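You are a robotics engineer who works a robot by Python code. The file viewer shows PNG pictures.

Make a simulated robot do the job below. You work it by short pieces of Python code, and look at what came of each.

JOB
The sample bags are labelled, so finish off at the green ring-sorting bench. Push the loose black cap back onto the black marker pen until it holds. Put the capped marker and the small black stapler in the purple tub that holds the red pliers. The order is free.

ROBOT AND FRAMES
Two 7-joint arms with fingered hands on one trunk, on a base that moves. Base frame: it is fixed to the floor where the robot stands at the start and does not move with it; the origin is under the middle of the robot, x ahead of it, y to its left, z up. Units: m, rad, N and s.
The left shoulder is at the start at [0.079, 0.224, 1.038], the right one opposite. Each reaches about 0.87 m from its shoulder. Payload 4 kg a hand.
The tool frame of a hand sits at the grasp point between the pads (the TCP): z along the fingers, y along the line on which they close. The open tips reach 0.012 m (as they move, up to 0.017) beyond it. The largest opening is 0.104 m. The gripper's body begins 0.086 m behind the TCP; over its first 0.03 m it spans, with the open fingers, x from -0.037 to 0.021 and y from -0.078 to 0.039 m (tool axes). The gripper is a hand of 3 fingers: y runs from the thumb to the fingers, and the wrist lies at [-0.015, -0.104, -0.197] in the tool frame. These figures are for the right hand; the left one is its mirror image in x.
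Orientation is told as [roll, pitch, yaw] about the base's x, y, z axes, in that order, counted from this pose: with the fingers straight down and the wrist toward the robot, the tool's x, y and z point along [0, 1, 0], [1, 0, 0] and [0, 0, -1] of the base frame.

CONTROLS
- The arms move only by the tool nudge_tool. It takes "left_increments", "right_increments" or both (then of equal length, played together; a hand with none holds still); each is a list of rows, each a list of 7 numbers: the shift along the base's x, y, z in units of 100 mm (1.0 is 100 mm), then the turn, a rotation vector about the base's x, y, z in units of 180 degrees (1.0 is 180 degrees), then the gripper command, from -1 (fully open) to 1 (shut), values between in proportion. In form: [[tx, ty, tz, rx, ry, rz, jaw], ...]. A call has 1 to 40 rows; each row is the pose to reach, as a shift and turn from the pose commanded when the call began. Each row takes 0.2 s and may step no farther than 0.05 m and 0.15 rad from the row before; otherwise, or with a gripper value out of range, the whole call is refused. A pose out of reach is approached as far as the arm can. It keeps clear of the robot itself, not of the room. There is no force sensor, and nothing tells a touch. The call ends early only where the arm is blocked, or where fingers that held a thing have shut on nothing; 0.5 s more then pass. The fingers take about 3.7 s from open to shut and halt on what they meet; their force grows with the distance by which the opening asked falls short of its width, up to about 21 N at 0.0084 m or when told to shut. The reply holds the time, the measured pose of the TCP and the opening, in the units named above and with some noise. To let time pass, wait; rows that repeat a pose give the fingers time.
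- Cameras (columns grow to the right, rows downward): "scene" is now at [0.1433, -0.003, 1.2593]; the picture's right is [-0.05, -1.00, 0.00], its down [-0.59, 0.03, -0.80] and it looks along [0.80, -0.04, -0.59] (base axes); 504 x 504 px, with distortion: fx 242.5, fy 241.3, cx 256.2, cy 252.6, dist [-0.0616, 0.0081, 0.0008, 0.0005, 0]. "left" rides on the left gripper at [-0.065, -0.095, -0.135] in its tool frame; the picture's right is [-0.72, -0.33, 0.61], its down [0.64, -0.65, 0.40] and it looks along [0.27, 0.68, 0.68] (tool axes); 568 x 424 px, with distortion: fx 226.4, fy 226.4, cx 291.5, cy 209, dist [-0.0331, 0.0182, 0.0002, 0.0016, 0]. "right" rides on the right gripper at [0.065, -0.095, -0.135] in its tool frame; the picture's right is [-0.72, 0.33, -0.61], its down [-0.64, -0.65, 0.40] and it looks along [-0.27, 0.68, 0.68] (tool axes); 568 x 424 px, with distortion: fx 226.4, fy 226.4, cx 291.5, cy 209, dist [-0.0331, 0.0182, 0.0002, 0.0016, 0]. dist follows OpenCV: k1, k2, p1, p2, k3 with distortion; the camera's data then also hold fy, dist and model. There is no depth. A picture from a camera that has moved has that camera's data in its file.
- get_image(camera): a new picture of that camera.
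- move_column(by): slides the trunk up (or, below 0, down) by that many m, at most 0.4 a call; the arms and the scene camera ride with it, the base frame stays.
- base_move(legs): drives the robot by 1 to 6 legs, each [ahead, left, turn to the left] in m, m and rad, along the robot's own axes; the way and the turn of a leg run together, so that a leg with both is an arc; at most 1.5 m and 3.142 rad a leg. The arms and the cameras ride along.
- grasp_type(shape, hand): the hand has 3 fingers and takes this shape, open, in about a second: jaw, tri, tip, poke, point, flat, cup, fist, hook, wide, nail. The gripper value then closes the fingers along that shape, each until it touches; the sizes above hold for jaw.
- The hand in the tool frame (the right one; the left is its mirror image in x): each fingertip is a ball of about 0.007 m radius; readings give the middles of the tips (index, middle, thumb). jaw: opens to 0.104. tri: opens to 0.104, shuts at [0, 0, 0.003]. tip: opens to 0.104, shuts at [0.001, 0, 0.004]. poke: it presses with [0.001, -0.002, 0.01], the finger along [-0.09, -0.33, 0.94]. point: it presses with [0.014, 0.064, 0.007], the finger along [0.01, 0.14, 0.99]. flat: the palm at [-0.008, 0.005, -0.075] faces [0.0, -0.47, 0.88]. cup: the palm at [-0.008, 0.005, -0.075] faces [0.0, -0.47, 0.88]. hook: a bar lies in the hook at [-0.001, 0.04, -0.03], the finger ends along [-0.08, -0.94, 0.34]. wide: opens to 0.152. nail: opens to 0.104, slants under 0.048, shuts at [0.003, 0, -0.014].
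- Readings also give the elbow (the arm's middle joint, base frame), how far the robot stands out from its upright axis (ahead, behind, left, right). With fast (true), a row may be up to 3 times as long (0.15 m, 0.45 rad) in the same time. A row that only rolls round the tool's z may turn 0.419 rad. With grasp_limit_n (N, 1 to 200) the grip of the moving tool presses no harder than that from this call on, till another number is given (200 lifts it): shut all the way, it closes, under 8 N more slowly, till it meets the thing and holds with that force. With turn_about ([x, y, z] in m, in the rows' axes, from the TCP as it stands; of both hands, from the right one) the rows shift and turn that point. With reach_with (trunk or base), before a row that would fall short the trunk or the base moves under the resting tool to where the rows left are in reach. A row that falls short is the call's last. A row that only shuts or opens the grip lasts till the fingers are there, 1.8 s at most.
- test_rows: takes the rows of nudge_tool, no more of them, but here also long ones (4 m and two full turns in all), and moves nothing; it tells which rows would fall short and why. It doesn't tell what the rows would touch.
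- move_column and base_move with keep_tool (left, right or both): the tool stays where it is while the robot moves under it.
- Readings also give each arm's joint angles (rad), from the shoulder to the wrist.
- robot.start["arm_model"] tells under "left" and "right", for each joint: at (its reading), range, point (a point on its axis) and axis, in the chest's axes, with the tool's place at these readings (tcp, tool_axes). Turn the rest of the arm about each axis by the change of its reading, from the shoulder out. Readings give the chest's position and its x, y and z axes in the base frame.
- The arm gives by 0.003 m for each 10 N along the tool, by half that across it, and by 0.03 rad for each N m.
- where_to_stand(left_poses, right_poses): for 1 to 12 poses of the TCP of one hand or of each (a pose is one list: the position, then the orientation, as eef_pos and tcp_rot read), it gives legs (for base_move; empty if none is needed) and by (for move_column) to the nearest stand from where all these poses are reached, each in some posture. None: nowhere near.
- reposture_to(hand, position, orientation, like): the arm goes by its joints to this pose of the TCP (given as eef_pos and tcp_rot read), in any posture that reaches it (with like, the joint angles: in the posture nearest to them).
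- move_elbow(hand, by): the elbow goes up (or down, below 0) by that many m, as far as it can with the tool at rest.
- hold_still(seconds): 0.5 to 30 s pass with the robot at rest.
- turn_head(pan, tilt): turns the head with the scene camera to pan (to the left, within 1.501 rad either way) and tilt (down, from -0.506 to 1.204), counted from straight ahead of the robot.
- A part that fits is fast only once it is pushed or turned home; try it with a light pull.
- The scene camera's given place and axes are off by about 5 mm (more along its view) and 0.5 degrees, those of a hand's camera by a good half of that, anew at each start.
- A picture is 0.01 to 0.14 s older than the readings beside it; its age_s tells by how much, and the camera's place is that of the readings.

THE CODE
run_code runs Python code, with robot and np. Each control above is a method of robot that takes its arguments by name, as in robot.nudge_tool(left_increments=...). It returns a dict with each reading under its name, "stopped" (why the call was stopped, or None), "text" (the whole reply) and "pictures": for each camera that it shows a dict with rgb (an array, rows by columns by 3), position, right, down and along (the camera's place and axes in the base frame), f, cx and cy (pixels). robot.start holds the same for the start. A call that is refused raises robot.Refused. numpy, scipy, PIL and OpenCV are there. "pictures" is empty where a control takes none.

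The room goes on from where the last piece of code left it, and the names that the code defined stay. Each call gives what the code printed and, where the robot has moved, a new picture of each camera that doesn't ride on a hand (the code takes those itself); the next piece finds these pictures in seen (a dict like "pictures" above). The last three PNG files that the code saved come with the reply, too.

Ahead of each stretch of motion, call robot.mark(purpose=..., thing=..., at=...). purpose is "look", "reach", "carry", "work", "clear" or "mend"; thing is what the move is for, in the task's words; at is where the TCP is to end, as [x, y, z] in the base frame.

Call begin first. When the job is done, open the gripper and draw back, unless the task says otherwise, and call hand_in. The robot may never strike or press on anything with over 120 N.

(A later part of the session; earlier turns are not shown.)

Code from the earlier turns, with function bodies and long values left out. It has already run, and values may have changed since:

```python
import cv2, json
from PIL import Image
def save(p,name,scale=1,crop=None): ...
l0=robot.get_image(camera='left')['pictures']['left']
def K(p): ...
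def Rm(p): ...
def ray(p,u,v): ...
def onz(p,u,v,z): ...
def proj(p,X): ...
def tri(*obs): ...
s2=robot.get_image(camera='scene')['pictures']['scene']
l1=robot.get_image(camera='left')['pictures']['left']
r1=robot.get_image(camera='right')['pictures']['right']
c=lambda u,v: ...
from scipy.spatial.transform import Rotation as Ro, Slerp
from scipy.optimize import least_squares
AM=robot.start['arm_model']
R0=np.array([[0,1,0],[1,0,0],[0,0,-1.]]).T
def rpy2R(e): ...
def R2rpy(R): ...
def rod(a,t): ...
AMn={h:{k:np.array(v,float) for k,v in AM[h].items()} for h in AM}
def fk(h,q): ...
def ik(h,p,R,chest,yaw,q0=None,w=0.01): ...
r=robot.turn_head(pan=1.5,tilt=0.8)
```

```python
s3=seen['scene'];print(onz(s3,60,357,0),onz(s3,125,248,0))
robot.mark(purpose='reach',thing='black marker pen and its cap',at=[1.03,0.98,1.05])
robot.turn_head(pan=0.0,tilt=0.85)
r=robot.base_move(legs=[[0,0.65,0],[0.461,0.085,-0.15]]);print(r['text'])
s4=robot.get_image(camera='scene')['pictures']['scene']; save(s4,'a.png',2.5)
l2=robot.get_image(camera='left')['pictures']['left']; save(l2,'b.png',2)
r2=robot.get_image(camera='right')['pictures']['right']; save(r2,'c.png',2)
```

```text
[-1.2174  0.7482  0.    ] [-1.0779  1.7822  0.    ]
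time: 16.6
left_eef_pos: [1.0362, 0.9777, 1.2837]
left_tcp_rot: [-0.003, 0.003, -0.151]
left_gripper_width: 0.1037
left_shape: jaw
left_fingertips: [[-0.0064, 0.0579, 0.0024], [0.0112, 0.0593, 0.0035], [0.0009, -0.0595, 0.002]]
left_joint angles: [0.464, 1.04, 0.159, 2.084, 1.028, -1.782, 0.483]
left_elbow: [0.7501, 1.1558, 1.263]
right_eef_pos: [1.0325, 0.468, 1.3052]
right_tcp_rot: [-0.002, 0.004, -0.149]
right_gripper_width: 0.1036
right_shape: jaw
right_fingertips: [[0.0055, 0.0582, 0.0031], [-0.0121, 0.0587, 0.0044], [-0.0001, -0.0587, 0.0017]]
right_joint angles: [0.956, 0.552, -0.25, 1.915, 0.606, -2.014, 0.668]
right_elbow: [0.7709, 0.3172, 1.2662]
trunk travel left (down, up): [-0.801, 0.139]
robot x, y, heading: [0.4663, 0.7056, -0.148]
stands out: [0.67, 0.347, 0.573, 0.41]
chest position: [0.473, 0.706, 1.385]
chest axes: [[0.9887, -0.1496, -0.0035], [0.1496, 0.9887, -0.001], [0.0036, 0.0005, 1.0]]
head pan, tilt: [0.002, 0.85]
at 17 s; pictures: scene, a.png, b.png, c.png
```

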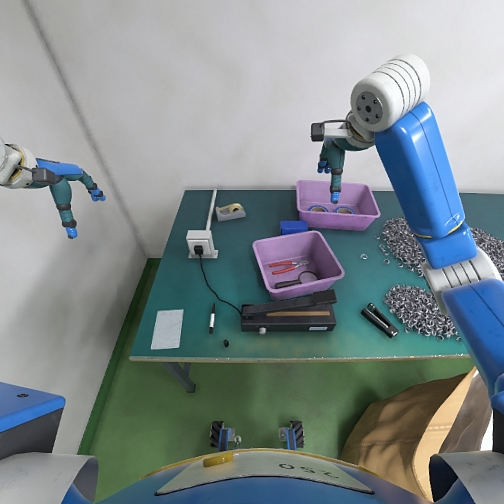

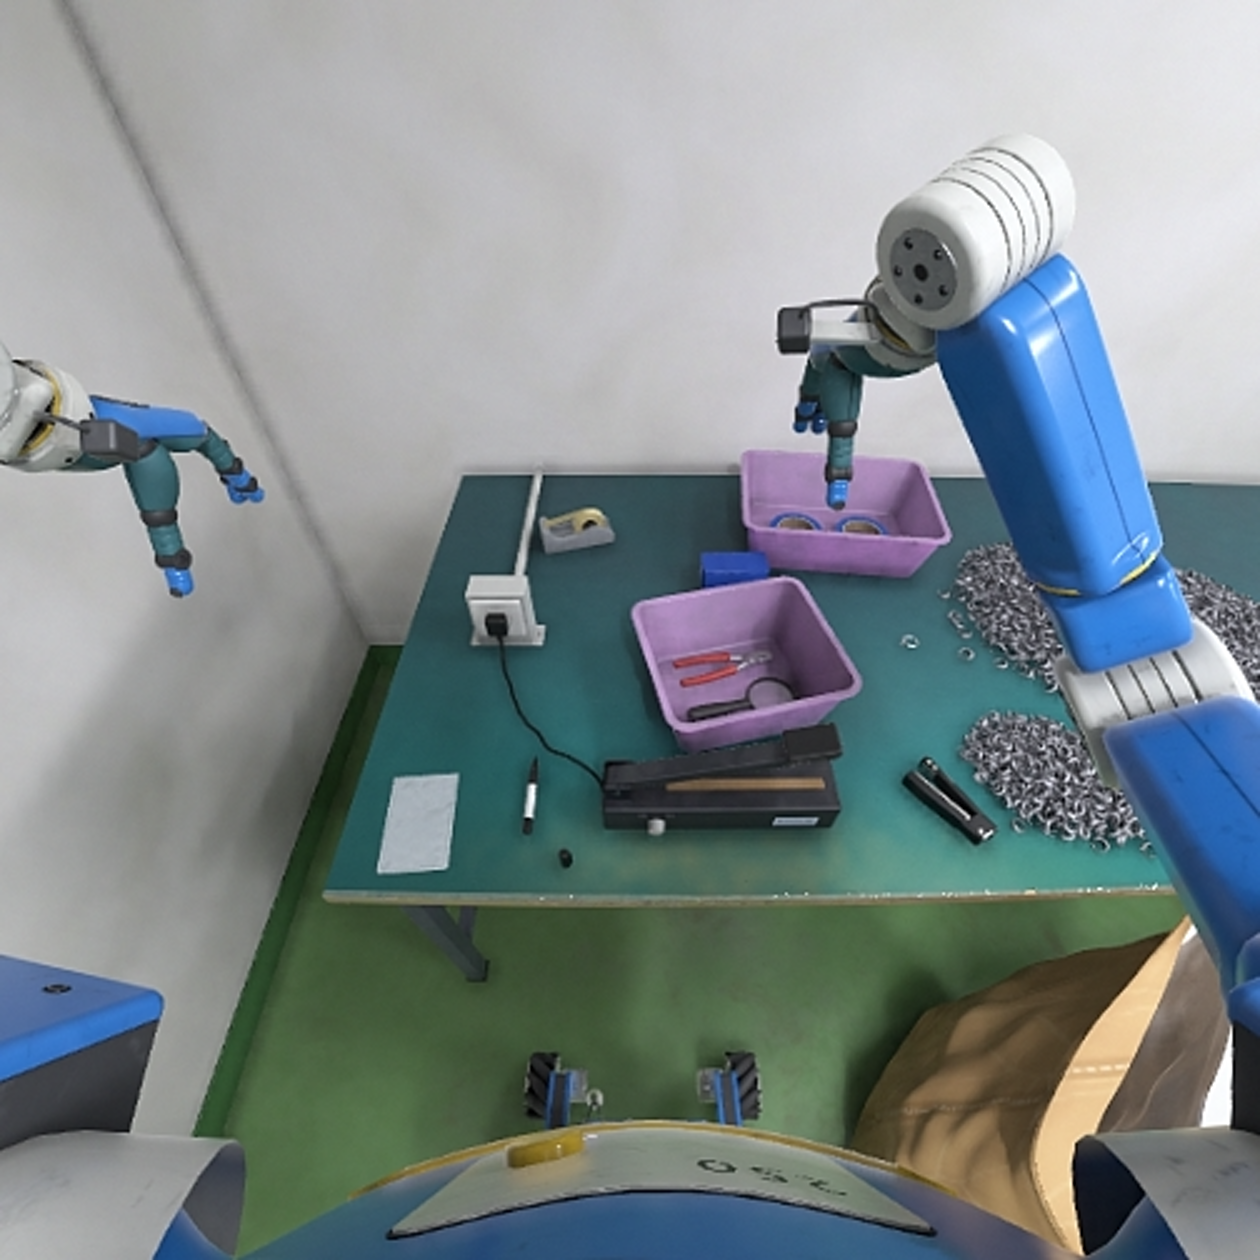

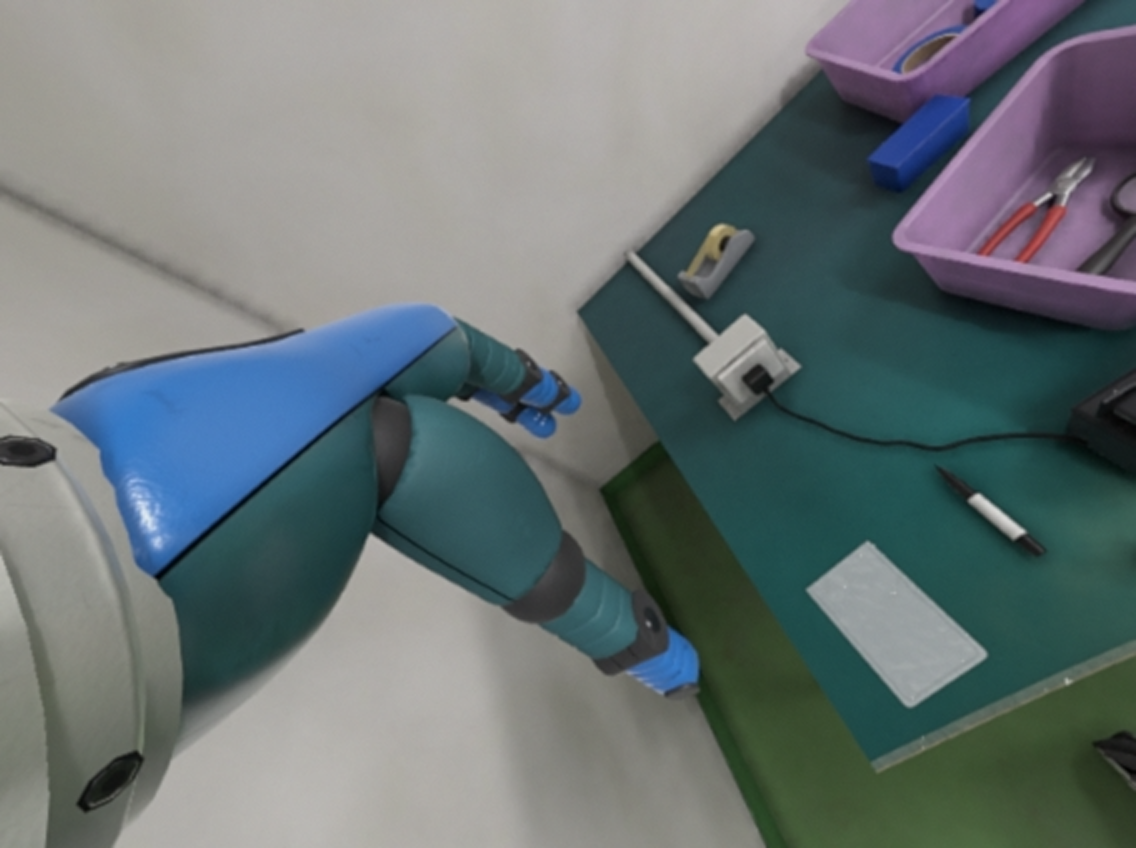

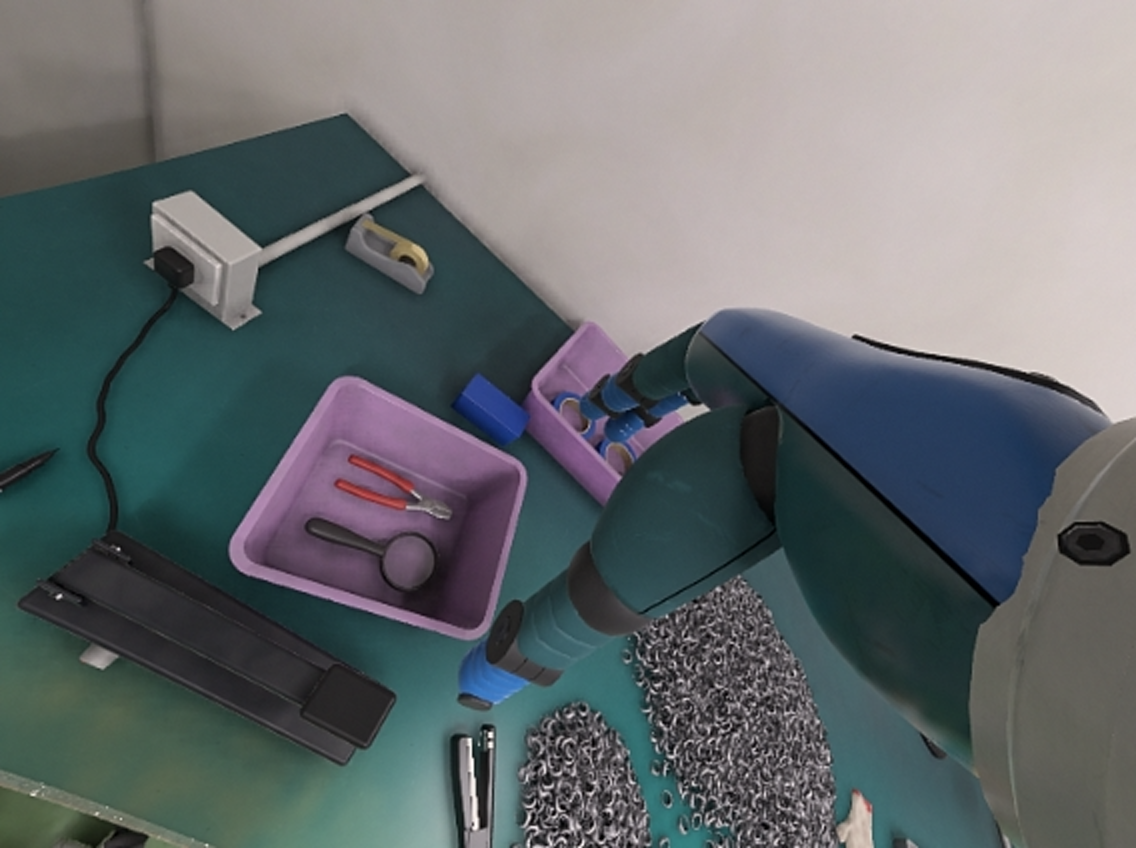

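```python
def shot(cam,n=4):
    ps=[robot.get_image(camera=cam)['pictures'][cam] for _ in range(n)]
    p=dict(ps[-1]);p['rgb']=np.mean([q['rgb'].astype(float) for q in ps],0).round().astype(np.uint8)
    for k in('position','right','down','along'): p[k]=np.mean([q[k] for q in ps],0)
    return p
s4=shot('scene');l2=shot('left');r2=shot('right')
robot.mark(purpose='reach',thing='black marker pen and its cap',at=[1.036,0.978,1.044])
r=robot.move_column(by=-0.24);st=r;print(r['text'])
s5=shot('scene');l3=shot('left');r3=shot('right')
save(s5,'a.png',4,(110,170,450,350));save(l3,'b.png',2);save(r3,'c.png',2)
```

```text
time: 20.1
left_eef_pos: [1.0351, 0.9766, 1.0442]
left_tcp_rot: [-0.003, 0.001, -0.151]
left_gripper_width: 0.1037
left_shape: jaw
left_fingertips: [[-0.0064, 0.0579, 0.0024], [0.0112, 0.0593, 0.0035], [0.0009, -0.0595, 0.002]]
left_joint angles: [0.468, 1.038, 0.159, 2.08, 1.026, -1.784, 0.48]
left_elbow: [0.7508, 1.159, 1.0277]
right_eef_pos: [1.0331, 0.4694, 1.068]
right_tcp_rot: [-0.002, 0.002, -0.149]
right_gripper_width: 0.1036
right_shape: jaw
right_fingertips: [[0.0055, 0.0582, 0.0031], [-0.0121, 0.0587, 0.0044], [-0.0001, -0.0587, 0.0017]]
right_joint angles: [0.958, 0.552, -0.251, 1.911, 0.606, -2.014, 0.67]
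right_elbow: [0.772, 0.3186, 1.0255]
trunk travel left (down, up): [-0.561, 0.379]
robot x, y, heading: [0.4664, 0.7056, -0.148]
stands out: [0.669, 0.347, 0.572, 0.411]
chest position: [0.4709, 0.7054, 1.1458]
chest axes: [[0.9887, -0.1496, -0.0023], [0.1496, 0.9887, -0.0009], [0.0024, 0.0005, 1.0]]
head pan, tilt: [0.002, 0.85]
at 20 s; pictures: scene, a.png, b.png, c.png
```

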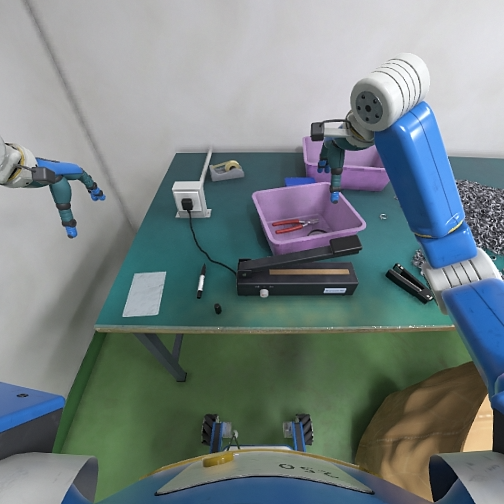

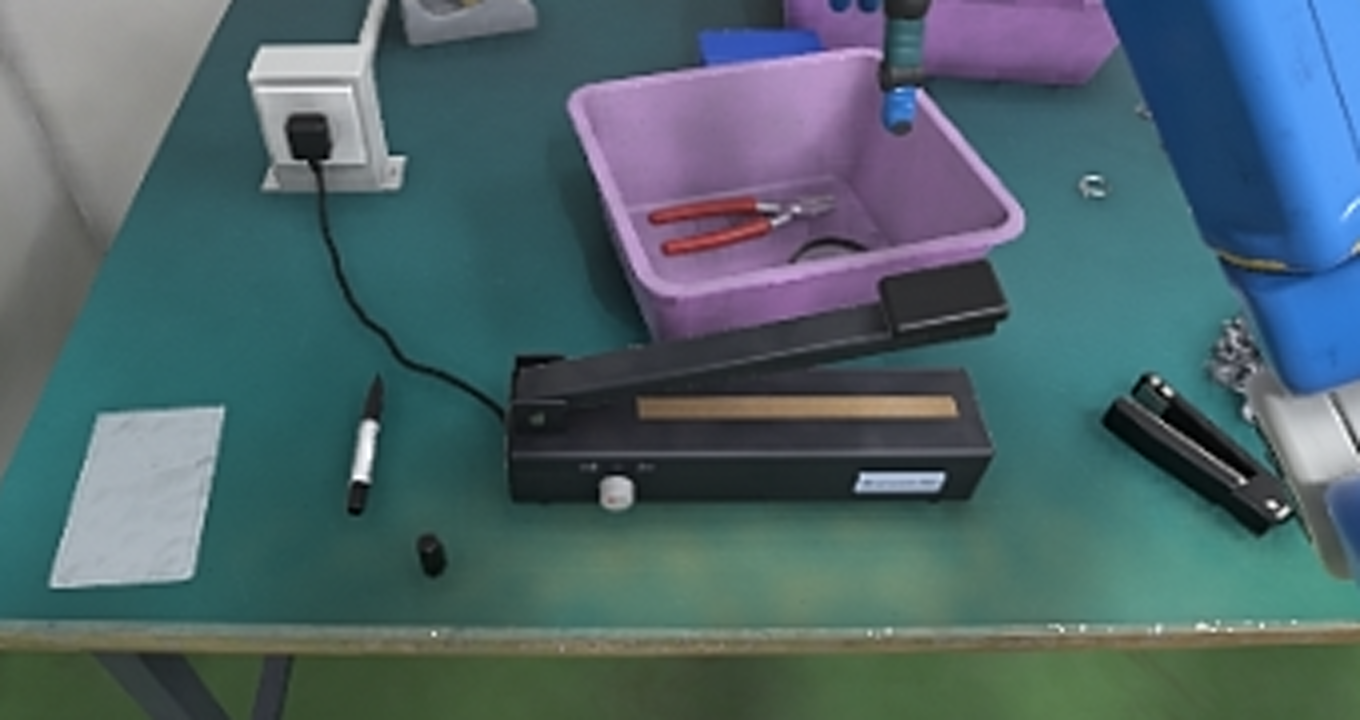

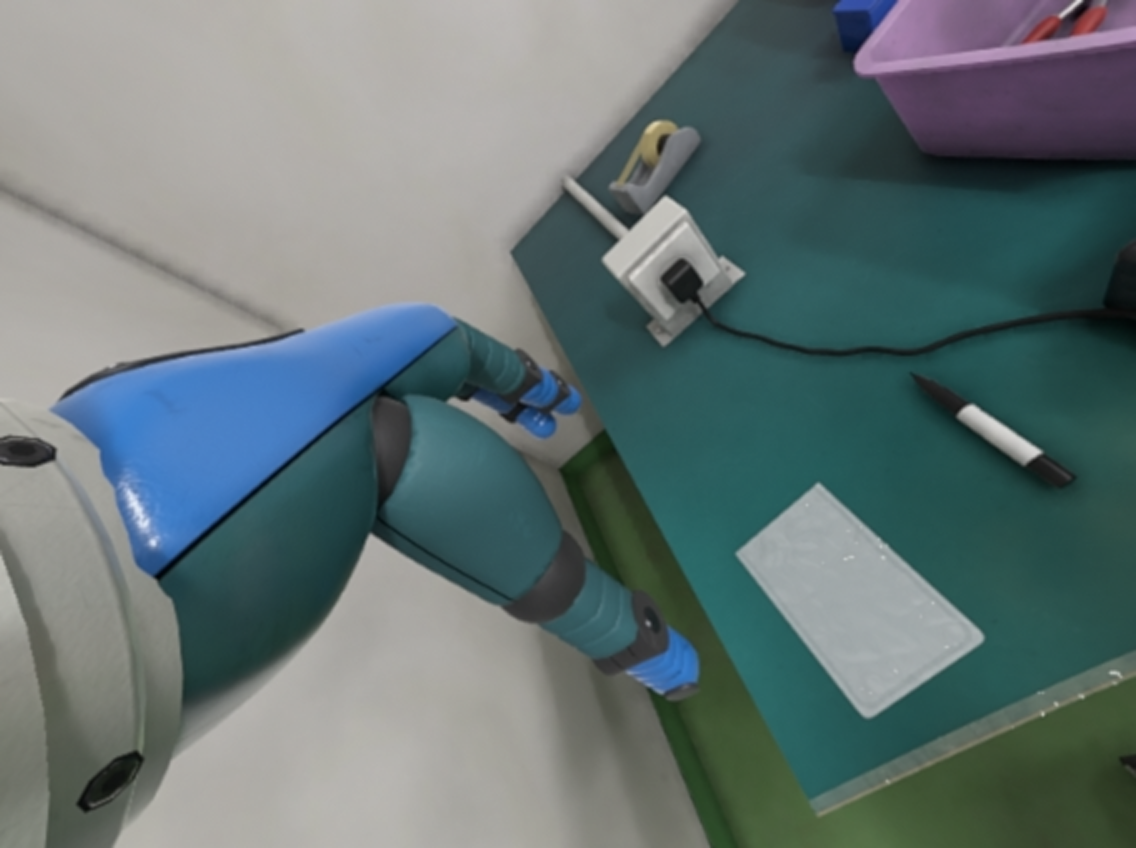

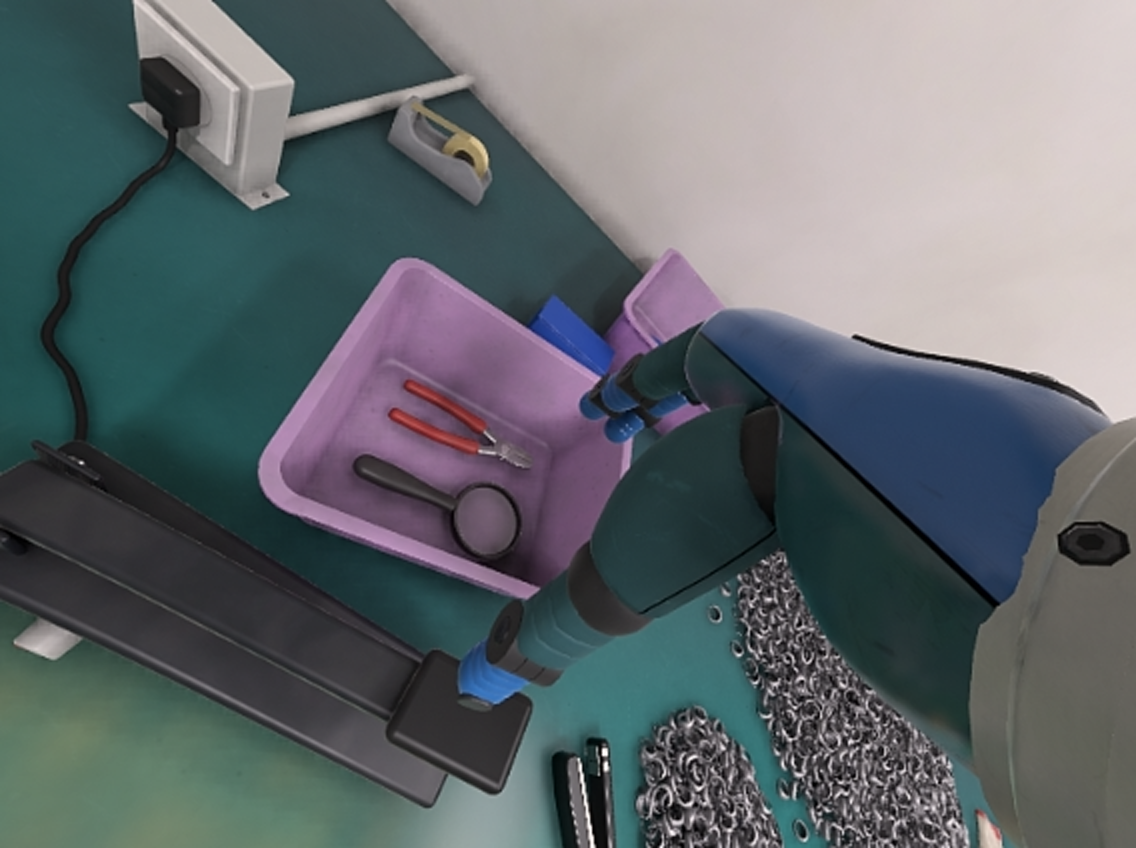

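```python
def zoom(p,u,v,h=20,s=14,g=1.0,pts=None,w=None):
    w=w or h;u=int(round(u));v=int(round(v))
    im=cv2.copyMakeBorder(p['rgb'],300,300,300,300,cv2.BORDER_CONSTANT)[v-h+300:v+h+300,u-w+300:u+w+300]
    im=((im/255.)**g*255).astype(np.uint8)
    im=cv2.resize(im,None,fx=s,fy=s,interpolation=cv2.INTER_CUBIC)
    stp=5 if s>=10 else (10 if s>=5 else 20)
    for a in range(u-w,u+w):
        if a%stp==0:
            x=int((a-(u-w)+.5)*s);cv2.line(im,(x,0),(x,8),(255,255,0),1);cv2.putText(im,str(a),(x-12,22),0,.4,(255,255,0))
    for a in range(v-h,v+h):
        if a%stp==0:
            y=int((a-(v-h)+.5)*s);cv2.line(im,(0,y),(8,y),(255,255,0),1);cv2.putText(im,str(a),(10,y+4),0,.4,(255,255,0))
    if pts is not None:
        for a,b in pts: cv2.circle(im,(int((a-(u-w)+.5)*s),int((b-(v-h)+.5)*s)),1,(255,0,0),-1)
    return im
def sv(ims,name='a.png'):
    H=max(i.shape[0] for i in ims);Image.fromarray(np.hstack([np.pad(i,((0,H-i.shape[0]),(0,4),(0,0))) for i in ims])).save(name)
sv([zoom(s5,218,308,12,18,.5),zoom(s4,226,343,12,18,.5),zoom(s2,224,274,12,18,.5)])
sv([zoom(l3,497,215,40,12,.5,w=50)],'b.png')
print('nib',tri((s5,110+379/4-.4,170+374/4-.4),(l3,910/2,373/2),(l2,935/2,464/2),(r2,59/2,448/2),(s4,536/2.5,756/2.5)))
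print('bagc',tri((s5,110+224/4-.4,170+407/4-.4),(l3,819/2,483/2),(l2,868/2,541/2),(s4,458/2.5,773/2.5)))
print('bagc2',tri((s5,110+192/4-.4,170+579/4-.4),(l3,985/2,638/2),(l2,987/2,654/2),(s4,447/2.5,869/2.5)))
print('socket',tri((s5,110+401/4-.4,170+189/4-.4),(l3,745/2,274/2),(l2,801/2,366/2),(r2,233/2,329/2),(r3,252/2,209/2)))
print('cap',tri((s5,217.5,308.3),(s4,226,343),(s2,224,274)))
```

```text
nib (array([1.1042, 0.7764, 0.7542]), [0.0062, 0.0074, 0.0084, 0.0066, 0.0105])
bagc (array([1.0956, 0.8979, 0.7405]), [0.0055, 0.0072, 0.0065, 0.0082])
bagc2 (array([0.946 , 0.9078, 0.7358]), [0.0044, 0.0051, 0.0064, 0.0079])
socket (array([1.3359, 0.7574, 0.754 ]), [0.0102, 0.0032, 0.0058, 0.0039, 0.0023])
cap (array([0.9287, 0.7442, 0.7508]), [0.0038, 0.0018, 0.002])
at 20 s; pictures: a.png, b.png
```

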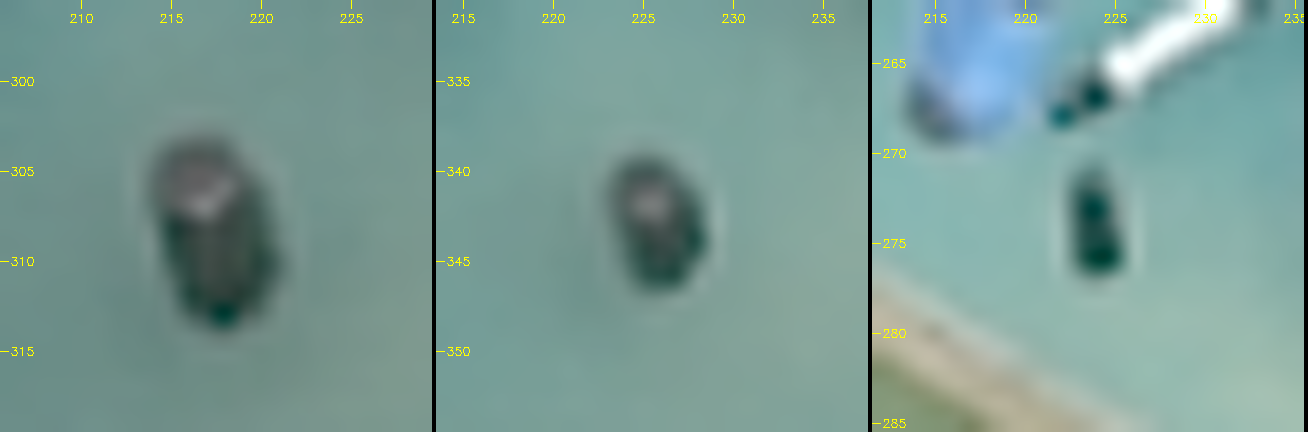

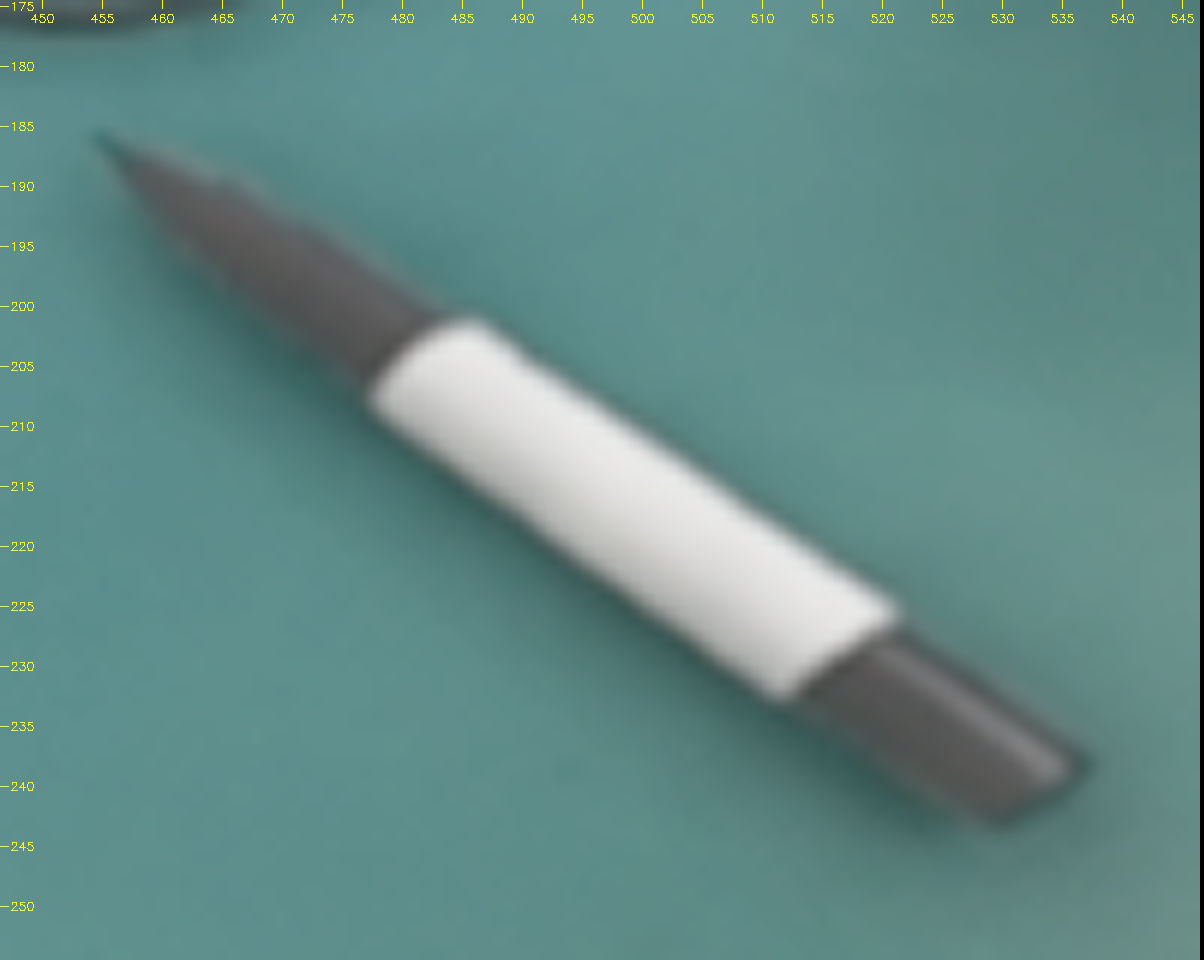

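```python
ZT=0.745
nib=onz(l3,454.5,186,ZT+.008);end=onz(l3,533,240.5,ZT+.008);print(nib,end,np.linalg.norm(nib-end),np.arctan2(*(nib-end)[1::-1]))
print(onz(s5,204.4,263.2,ZT+.008),onz(s5,198.5,297.5,ZT+.008))
print('dia',np.linalg.norm(onz(l3,486,201,ZT+.008)-onz(l3,477.3,208,ZT+.008)))
c5=lambda u,v:(110+u/4-.4,170+v/4-.4)
print('sealer hinge top',tri((s5,*c5(508,402)),(r2,36/2,580/2)),tri((s5,*c5(516,357)),(r2,95/2,541/2),(r3,33/2,442/2)))
print('sealer handle',tri((s5,*c5(1007,308)),(r2,365/2,748/2),(r3,497/2,793/2)),tri((s5,*c5(988,260)),(r2,396/2,695/2),(r3,532/2,700/2)))
def pose(h,s=None):
    s=s or st;return np.array(s[h+'_eef_pos']),rpy2R(s[h+'_tcp_rot'])
CH=np.array(st['chest position']);YAW=-0.15
cmd={h:pose(h) for h in('left','right')};grip={'left':-1.,'right':-1.}
def gv(w): return float(np.clip(1-2*w/0.104,-1,1))
def mkrows(h,poses,gs):
    p0,Rr=cmd[h]
    return [list(map(float,np.r_[(p-p0)*10,Ro.from_matrix(R@Rr.T).as_rotvec()/np.pi,g])) for (p,R),g in zip(poses,gs)]
def path(h,p1,R1=None,n=10,via=None,ease=True,start=None,rs=(0,1)):
    p0,Ra=start or cmd[h];R1=Ra if R1 is None else R1
    P=[np.array(x,float) for x in [p0]+(via or [])+[p1]];rv=Ro.from_matrix(R1@Ra.T).as_rotvec();out=[]
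    for i in range(1,n+1):
        t=i/n;s=(0.5*t+0.5*(3*t*t-2*t**3)) if ease else t
        Q=P
        while len(Q)>1: Q=[a*(1-s)+b*s for a,b in zip(Q,Q[1:])]
        sr=np.clip((s-rs[0])/(rs[1]-rs[0]),0,1)
        out.append((Q[0],Ro.from_rotvec(rv*sr).as_matrix()@Ra))
    return out
def simik(h,poses,q=None,every=3):
    q=st[h+'_joint angles'] if q is None else q
    for i,(p,R) in enumerate(poses):
        q,ep,er,pts=ik(h,p,R,CH,YAW,q)
        if i%every==0 or i==len(poses)-1: print(i,p.round(3),q.round(2),round(ep,3),round(er,3),'elb',pts[3].round(2),'wr',pts[5].round(2))
    return q
def Rup(phi): # left hand, tool -x up
    x=np.array([0,0,-1.]);z=np.array([np.cos(phi),np.sin(phi),0]);return np.array([x,np.cross(z,x),z]).T
pm=end+(nib-end)*0.42;Rm1=rpy2R([0,0,np.arctan2(*(nib-end)[1::-1])+np.pi/2])
A=path('left',pm+[0,0,.08],Rm1,16);B=path('left',pm+[0,0,.005],None,4,start=A[-1]);C=path('left',[0.98,0.85,0.9],Rup(-0.9),20,via=[pm+[0,0,.12]],start=B[-1],rs=(.15,1))
simik('left',A+B+C)
print(robot.test_rows(left_increments=mkrows('left',A+B+C,[0]*40))['text'])
for yw in(0,0.5,1.0):
    A=path('right',[0.929,0.744,0.77],rpy2R([0,0,yw]),10);B=path('right',[0.98,0.85,1.02],None,10,start=A[-1]);simik('right',A+B,every=9)
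    print(robot.test_rows(right_increments=mkrows('right',A+B,[0]*20))['text'])
```

```text
[1.1136 0.772  0.753 ] [0.9857 0.7901 0.753 ] 0.1291400539481606 -0.14077452701734774
[1.0971 0.7778 0.753 ] [0.9736 0.7957 0.753 ]
dia 0.016167025667920602
sealer hinge top (array([0.9873, 0.6833, 0.8441]), [0.003, 0.003]) (array([1.0276, 0.6759, 0.8439]), [0.0055, 0.001, 0.0045])
sealer handle (array([0.9412, 0.3906, 0.9372]), [0.0038, 0.0027, 0.0011]) (array([0.9859, 0.3812, 0.9322]), [0.0039, 0.0031, 0.0017])
0 [1.035 0.969 1.036] [ 0.47  1.02  0.12  2.1   0.97 -1.79  0.55] 0.0 0.0 elb [0.75 1.16 1.02] wr [0.93 0.99 1.23]
3 [1.036 0.937 1.001] [ 0.51  0.94 -0.07  2.16  0.73 -1.88  0.86] 0.0 0.0 elb [0.77 1.13 1.01] wr [0.93 0.93 1.2 ]
6 [1.037 0.895 0.955] [ 0.64  0.91 -0.41  2.14  0.57 -2.01  1.35] 0.0 0.0 elb [0.8  1.11 1.01] wr [0.94 0.86 1.15]
9 [1.038 0.85  0.906] [ 0.99  0.95 -0.97  1.99  0.79 -2.01  2.04] 0.0 0.0 elb [0.85 1.08 1.08] wr [0.96 0.78 1.1 ]
12 [1.039 0.81  0.863] [ 1.17  0.79 -1.24  1.76  0.98 -2.01  2.47] 0.0 0.0 elb [0.88 1.02 1.09] wr [0.99 0.72 1.06]
15 [1.039 0.782 0.833] [ 1.2   0.65 -1.31  1.57  1.07 -2.01  2.68] 0.0 0.0 elb [0.89 0.98 1.09] wr [1.01 0.68 1.03]
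18 [1.039 0.782 0.773] [ 1.13  0.59 -1.36  1.47  1.   -1.91  2.68] 0.0 0.0 elb [0.89 0.97 1.06] wr [1.01 0.68 0.97]
21 [1.039 0.783 0.772] [ 1.16  0.6  -1.4   1.47  1.03 -1.89  2.69] 0.0 0.0 elb [0.89 0.97 1.06] wr [1.01 0.68 0.97]
24 [1.037 0.785 0.801] [ 1.17  0.69 -1.39  1.65  1.01 -1.88  2.76] 0.0 0.0 elb [0.89 0.99 1.08] wr [0.99 0.7  1.  ]
27 [1.031 0.792 0.832] [ 1.12  0.89 -1.39  2.01  0.76 -1.75  2.92] 0.0 0.0 elb [0.87 1.05 1.09] wr [0.92 0.74 1.02]
30 [1.021 0.804 0.86 ] [ 0.92  1.07 -1.32  2.28  0.31 -1.62  3.  ] 0.0 0.0 elb [0.82 1.12 1.08] wr [0.85 0.8  1.01]
33 [1.007 0.82  0.88 ] [ 0.47  1.17 -1.07  2.38 -0.22 -1.35  3.  ] 0.0 0.0 elb [0.73 1.17 1.03] wr [0.81 0.86 0.97]
36 [0.992 0.837 0.893] [-0.09  1.02 -0.62  2.32 -0.68 -0.89  3.  ] 0.0 0.0 elb [0.61 1.18 0.96] wr [0.78 0.91 0.92]
39 [0.98 0.85 0.9 ] [-0.39  0.63 -0.27  2.22 -0.97 -0.34  3.  ] 0.0 0.0 elb [0.5  1.11 0.9 ] wr [0.78 0.94 0.89]
every row is in reach
left fingertips at the last pose, as now bent (base frame): [[1.026, 0.883, 0.907], [1.027, 0.883, 0.89], [0.934, 0.811, 0.901]]
0 [1.026 0.487 1.049] [ 0.92  0.53 -0.3   1.94  0.58 -1.99  0.7 ] 0.0 0.0 elb [0.77 0.32 1.02] wr [0.92 0.49 1.25]
9 [0.929 0.744 0.77 ] [ 0.6   0.14 -1.05  1.81  0.02 -1.63  1.1 ] 0.0 0.0 elb [0.7  0.44 0.89] wr [0.82 0.73 0.97]
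18 [0.977 0.843 1.004] [ 1.14 -0.22 -0.7   1.54  0.19 -1.97  1.  ] 0.0 0.0 elb [0.8  0.57 1.02] wr [0.87 0.83 1.2 ]
19 [0.98 0.85 1.02] [ 1.19 -0.24 -0.67  1.5   0.2  -1.98  1.  ] 0.0 0.0 elb [0.8  0.58 1.03] wr [0.88 0.83 1.22]
every row is in reach
right fingertips at the last pose, as now bent (base frame): [[1.036, 0.855, 1.017], [1.037, 0.838, 1.016], [0.919, 0.849, 1.018]]
0 [1.026 0.487 1.049] [ 0.92  0.53 -0.29  1.94  0.6  -1.98  0.68] 0.0 0.0 elb [0.77 0.32 1.01] wr [0.92 0.48 1.25]
9 [0.929 0.744 0.77 ] [ 0.57  0.24 -0.97  1.86  0.27 -1.35  0.6 ] 0.0 0.0 elb [0.69 0.41 0.89] wr [0.84 0.68 0.97]
18 [0.977 0.843 1.004] [ 1.13 -0.07 -0.7   1.63  0.49 -1.74  0.64] 0.0 0.0 elb [0.81 0.53 1.02] wr [0.89 0.78 1.2 ]
19 [0.98 0.85 1.02] [ 1.18 -0.09 -0.67  1.59  0.51 -1.75  0.64] 0.0 0.0 elb [0.81 0.54 1.03] wr [0.9  0.79 1.22]
every row is in reach
right fingertips at the last pose, as now bent (base frame): [[1.026, 0.882, 1.017], [1.035, 0.867, 1.016], [0.926, 0.821, 1.018]]
0 [1.026 0.487 1.049] [ 0.92  0.53 -0.28  1.94  0.61 -1.97  0.65] 0.0 0.0 elb [0.77 0.32 1.01] wr [0.92 0.48 1.25]
9 [0.929 0.744 0.77 ] [ 0.59  0.28 -0.88  1.78  0.66 -1.22 -0.  ] 0.0 0.0 elb [0.7  0.39 0.9 ] wr [0.89 0.65 0.97]
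18 [0.977 0.843 1.004] [ 1.15  0.01 -0.66  1.57  0.84 -1.56  0.17] 0.0 0.0 elb [0.82 0.5  1.03] wr [0.93 0.75 1.2 ]
19 [0.98 0.85 1.02] [ 1.19 -0.   -0.64  1.53  0.86 -1.57  0.18] 0.0 0.0 elb [0.82 0.51 1.04] wr [0.94 0.75 1.22]
every row is in reach
right fingertips at the last pose, as now bent (base frame): [[1.004, 0.901, 1.017], [1.019, 0.892, 1.016], [0.946, 0.799, 1.018]]
at 20 s; pictures: scene
```

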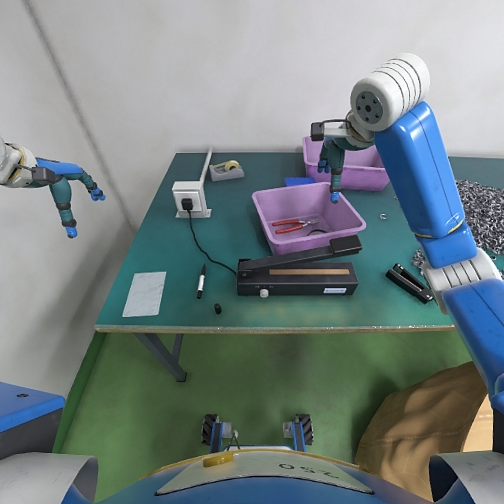

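```python
def go(left=None,right=None,gl=None,gr=None,test=False,**kw):
    global st
    a={};G={}
    for h,P,g in(('left',left,gl),('right',right,gr)):
        if P is None: continue
        g=grip[h] if g is None else g
        gs=list(g) if hasattr(g,'__len__') else [g]*len(P)
        a[h+'_increments']=mkrows(h,P,gs);G[h]=(P[-1],gs[-1])
    if test: print(robot.test_rows(**a)['text']);return
    r=robot.nudge_tool(**a,**kw);st=r
    for h,(P,g) in G.items():
        cmd[h]=(np.array(P[0]),P[1]);grip[h]=g;p,R=pose(h)
        print(h,'pos',p,'err mm',((p-P[0])*1e3).round(1),'rot err',Ro.from_matrix(R@P[1].T).as_rotvec().round(3),'w',r[h+'_gripper_width'],'\n  tips',r[h+'_fingertips'],'\n  q',r[h+'_joint angles'],'elb',r[h+'_elbow'])
    print('stopped',r['stopped'],'chest',r['chest position'])
    known=('time','left_','right_','trunk','robot x','stands','chest','head')
    ex=[l for l in r['text'].split('\n') if not l.startswith(known)]
    if ex: print(ex)
    return r
robot.mark(purpose='reach',thing='black marker pen (left hand) and black cap (right hand)',at=[1.035,0.785,0.76])
go(left=path('left',[1.015,0.86,0.91],rpy2R([0,0,0.45]),10),right=path('right',[0.85,0.58,0.93],rpy2R([0,0,0.2]),10,via=[[0.9,0.52,1.04]]),gl=gv(0.04),gr=gv(0.045))
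s6=shot('scene');l4=shot('left');r4=shot('right');st4=st
save(l4,'a.png',2);save(r4,'b.png',2)
capg=[0.93,0.744,0.762]
sv([zoom(l4,*proj(l4,capg)[0],26,12,.5),zoom(r4,*proj(r4,capg)[0],26,12,.5)],'c.png')
```

```text
left pos [1.0138 0.8677 0.9199] err mm [-1.2  7.7  9.9] rot err [-0.001  0.002 -0.037] w 0.0398 
  tips [[-0.006, 0.0262, 0.0039], [0.0107, 0.0266, 0.0038], [-0.0002, -0.0282, 0.0039]] 
  q [0.653, 0.99, -0.579, 2.225, 0.614, -1.897, 1.461] elb [0.7918, 1.1217, 1.0278]
right pos [0.8656 0.5623 0.9579] err mm [ 15.6 -17.7  27.9] rot err [-0.002 -0.    -0.052] w 0.0433 
  tips [[0.0058, 0.0288, 0.0039], [-0.0107, 0.0298, 0.0036], [-0.0002, -0.0298, 0.0032]] 
  q [0.609, 0.553, -0.489, 2.517, 0.607, -2.014, 0.838] elb [0.6956, 0.3079, 0.9374]
stopped None chest [0.4708, 0.705, 1.1455]
['right hand out of reach, approached as far as the arm can: row 9 (row 9: joint 4, 6 at its end (1 is at the shoulder); short by 0.02 m and 0.035 rad)', "left joints allow a turn about the tool's z of: [4.363, -1.396]", "right joints allow a turn about the tool's z of: [0.0, -4.363]"]
at 23 s; pictures: scene, a.png, b.png, c.png
```

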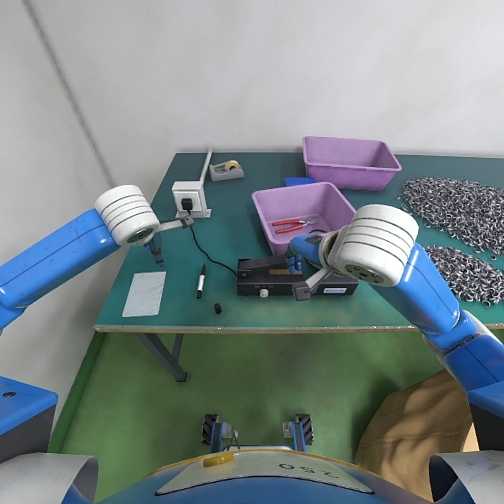

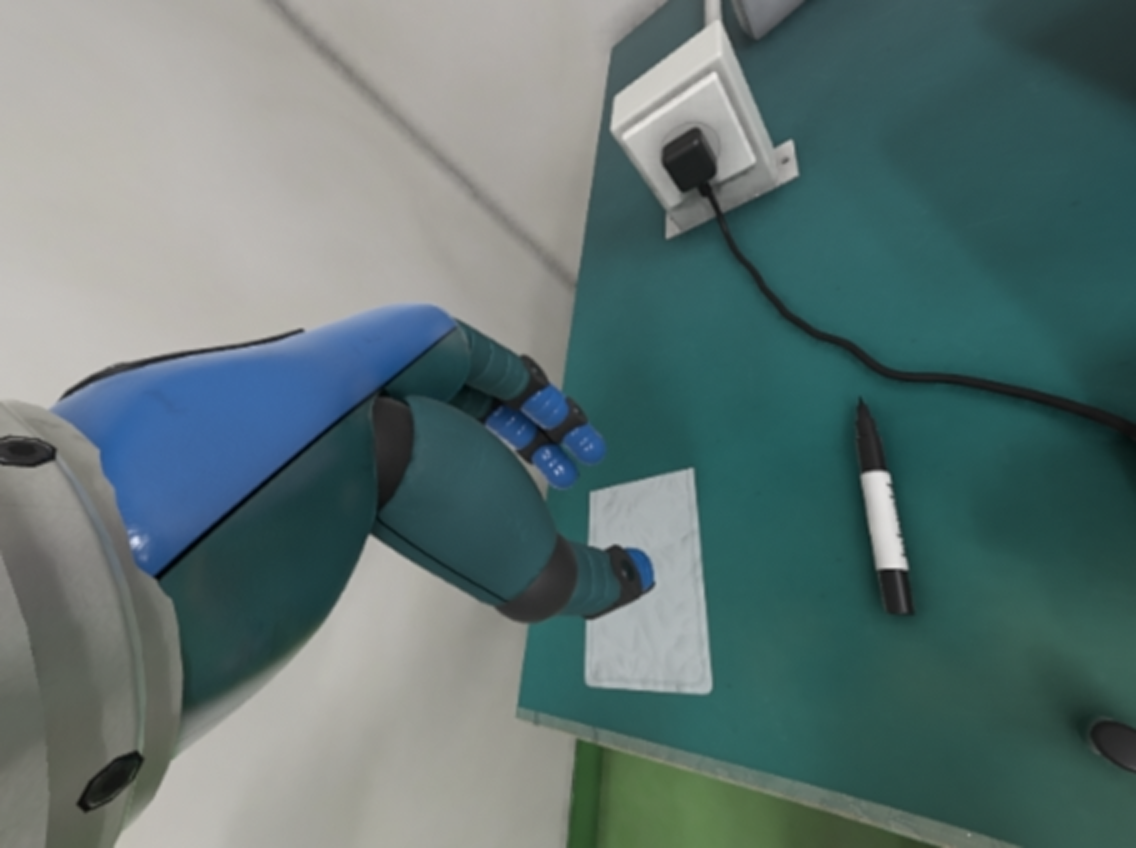

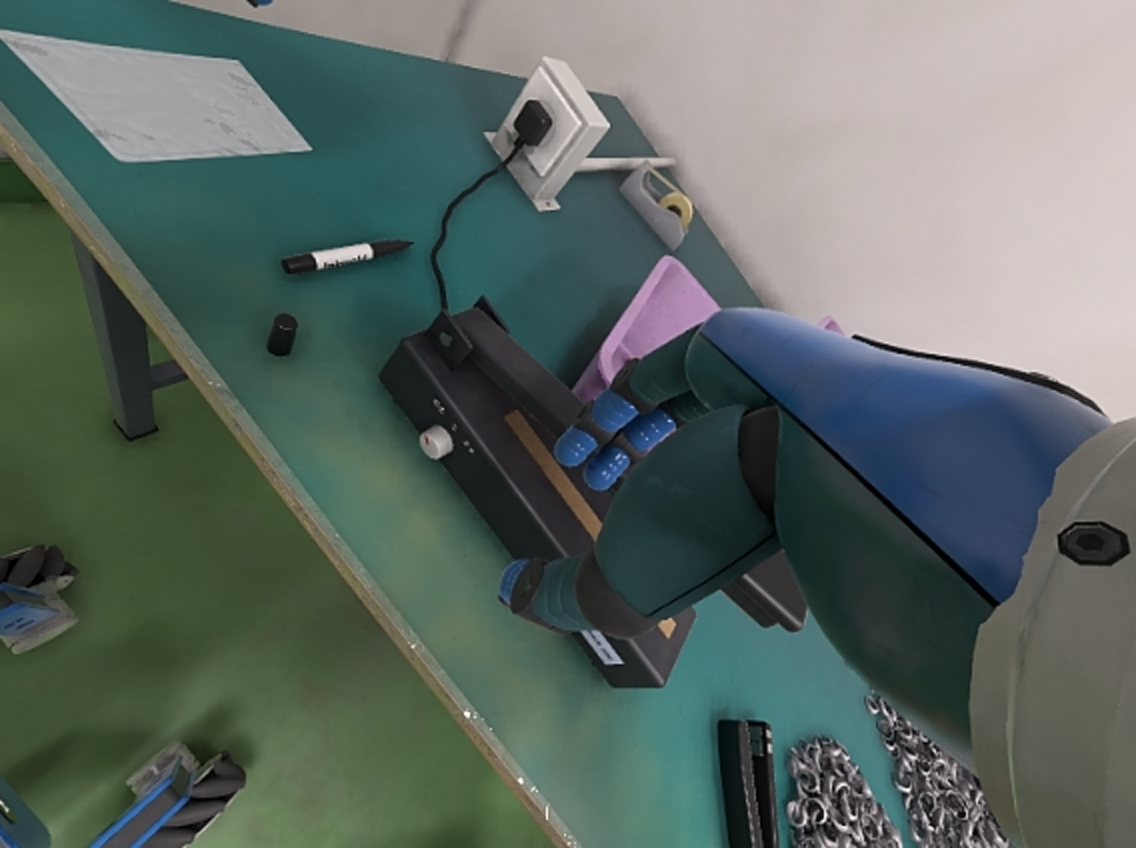

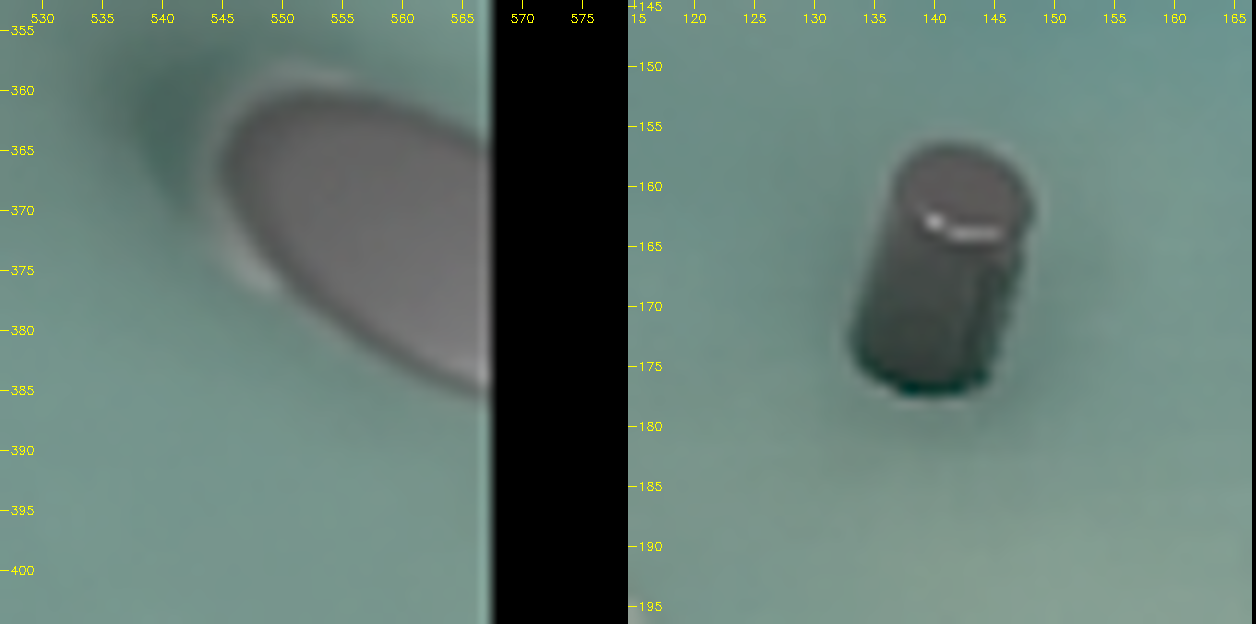

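```python
cmd={h:pose(h) for h in('left','right')}
nib,e=tri((l3,454.5,186),(l4,861/2-.25,397/2-.25),(r4,414/2-.25,243/2-.25));print(nib,e)
end,e=tri((l3,533,240.5),(l4,900/2-.25,613/2-.25),(r4,287/2-.25,266/2-.25));print(end,e)
ang=np.arctan2(*(nib-end)[1::-1]);print(ang,np.linalg.norm(nib-end))
pm=end+(nib-end)*0.42;Rm1=rpy2R([0,0,ang+np.pi/2])
A=path('left',[pm[0],pm[1],0.80],Rm1,11,via=[[pm[0],pm[1]+.01,0.87]])
simik('left',A);go(left=A,test=True)
```

```text
[1.1092 0.7759 0.7587] [0.0024, 0.0025, 0.0049]
[0.983  0.7944 0.7605] [0.0025, 0.0023, 0.0047]
-0.14562645622634726 0.12755741179947436
0 [1.016 0.86  0.914] [ 0.67  0.94 -0.62  2.19  0.57 -1.93  1.51] 0.0 0.0 elb [0.8  1.11 1.02] wr [0.92 0.83 1.11]
3 [1.026 0.827 0.885] [ 0.88  0.87 -0.91  2.03  0.64 -2.01  1.91] 0.0 0.0 elb [0.84 1.07 1.04] wr [0.94 0.77 1.08]
6 [1.034 0.8   0.844] [ 1.07  0.76 -1.18  1.79  0.83 -2.01  2.36] 0.0 0.0 elb [0.88 1.02 1.07] wr [0.97 0.71 1.04]
9 [1.036 0.788 0.808] [ 1.1   0.64 -1.25  1.59  0.94 -2.01  2.61] 0.0 0.0 elb [0.88 0.98 1.06] wr [1.   0.69 1.01]
10 [1.036 0.787 0.8  ] [ 1.1   0.62 -1.26  1.54  0.96 -2.01  2.65] 0.0 0.0 elb [0.88 0.98 1.05] wr [1.01 0.69 1.  ]
every row is in reach
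left fingertips at the last pose, as now bent (base frame): [[1.047, 0.812, 0.796], [1.03, 0.814, 0.796], [1.033, 0.758, 0.797]]
at 23 s; pictures: scene
```

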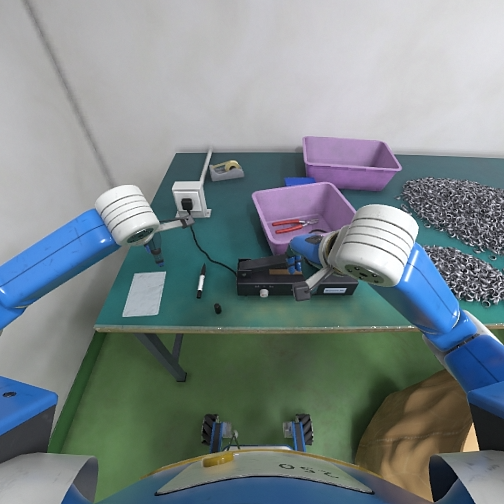

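```python
robot.mark(purpose='reach',thing='black marker pen',at=[float(pm[0]),float(pm[1]),0.762])
go(left=A)
s7=shot('scene');l5=shot('left');r5=shot('right');st5=st
save(l5,'a.png',2);save(r5,'b.png',2)
```

```text
left pos [1.0367 0.7848 0.7989] err mm [ 0.7 -1.8 -1.1] rot err [ 0.004  0.005 -0.003] w 0.0398 
  tips [[-0.006, 0.0262, 0.0039], [0.0107, 0.0266, 0.0038], [-0.0002, -0.0282, 0.0039]] 
  q [1.175, 0.641, -1.351, 1.548, 1.049, -1.957, 2.691] elb [0.8929, 0.9735, 1.0703]
stopped None chest [0.4725, 0.7051, 1.1468]
["left joints allow a turn about the tool's z of: [2.443, -0.349]"]
at 26 s; pictures: scene, a.png, b.png
```

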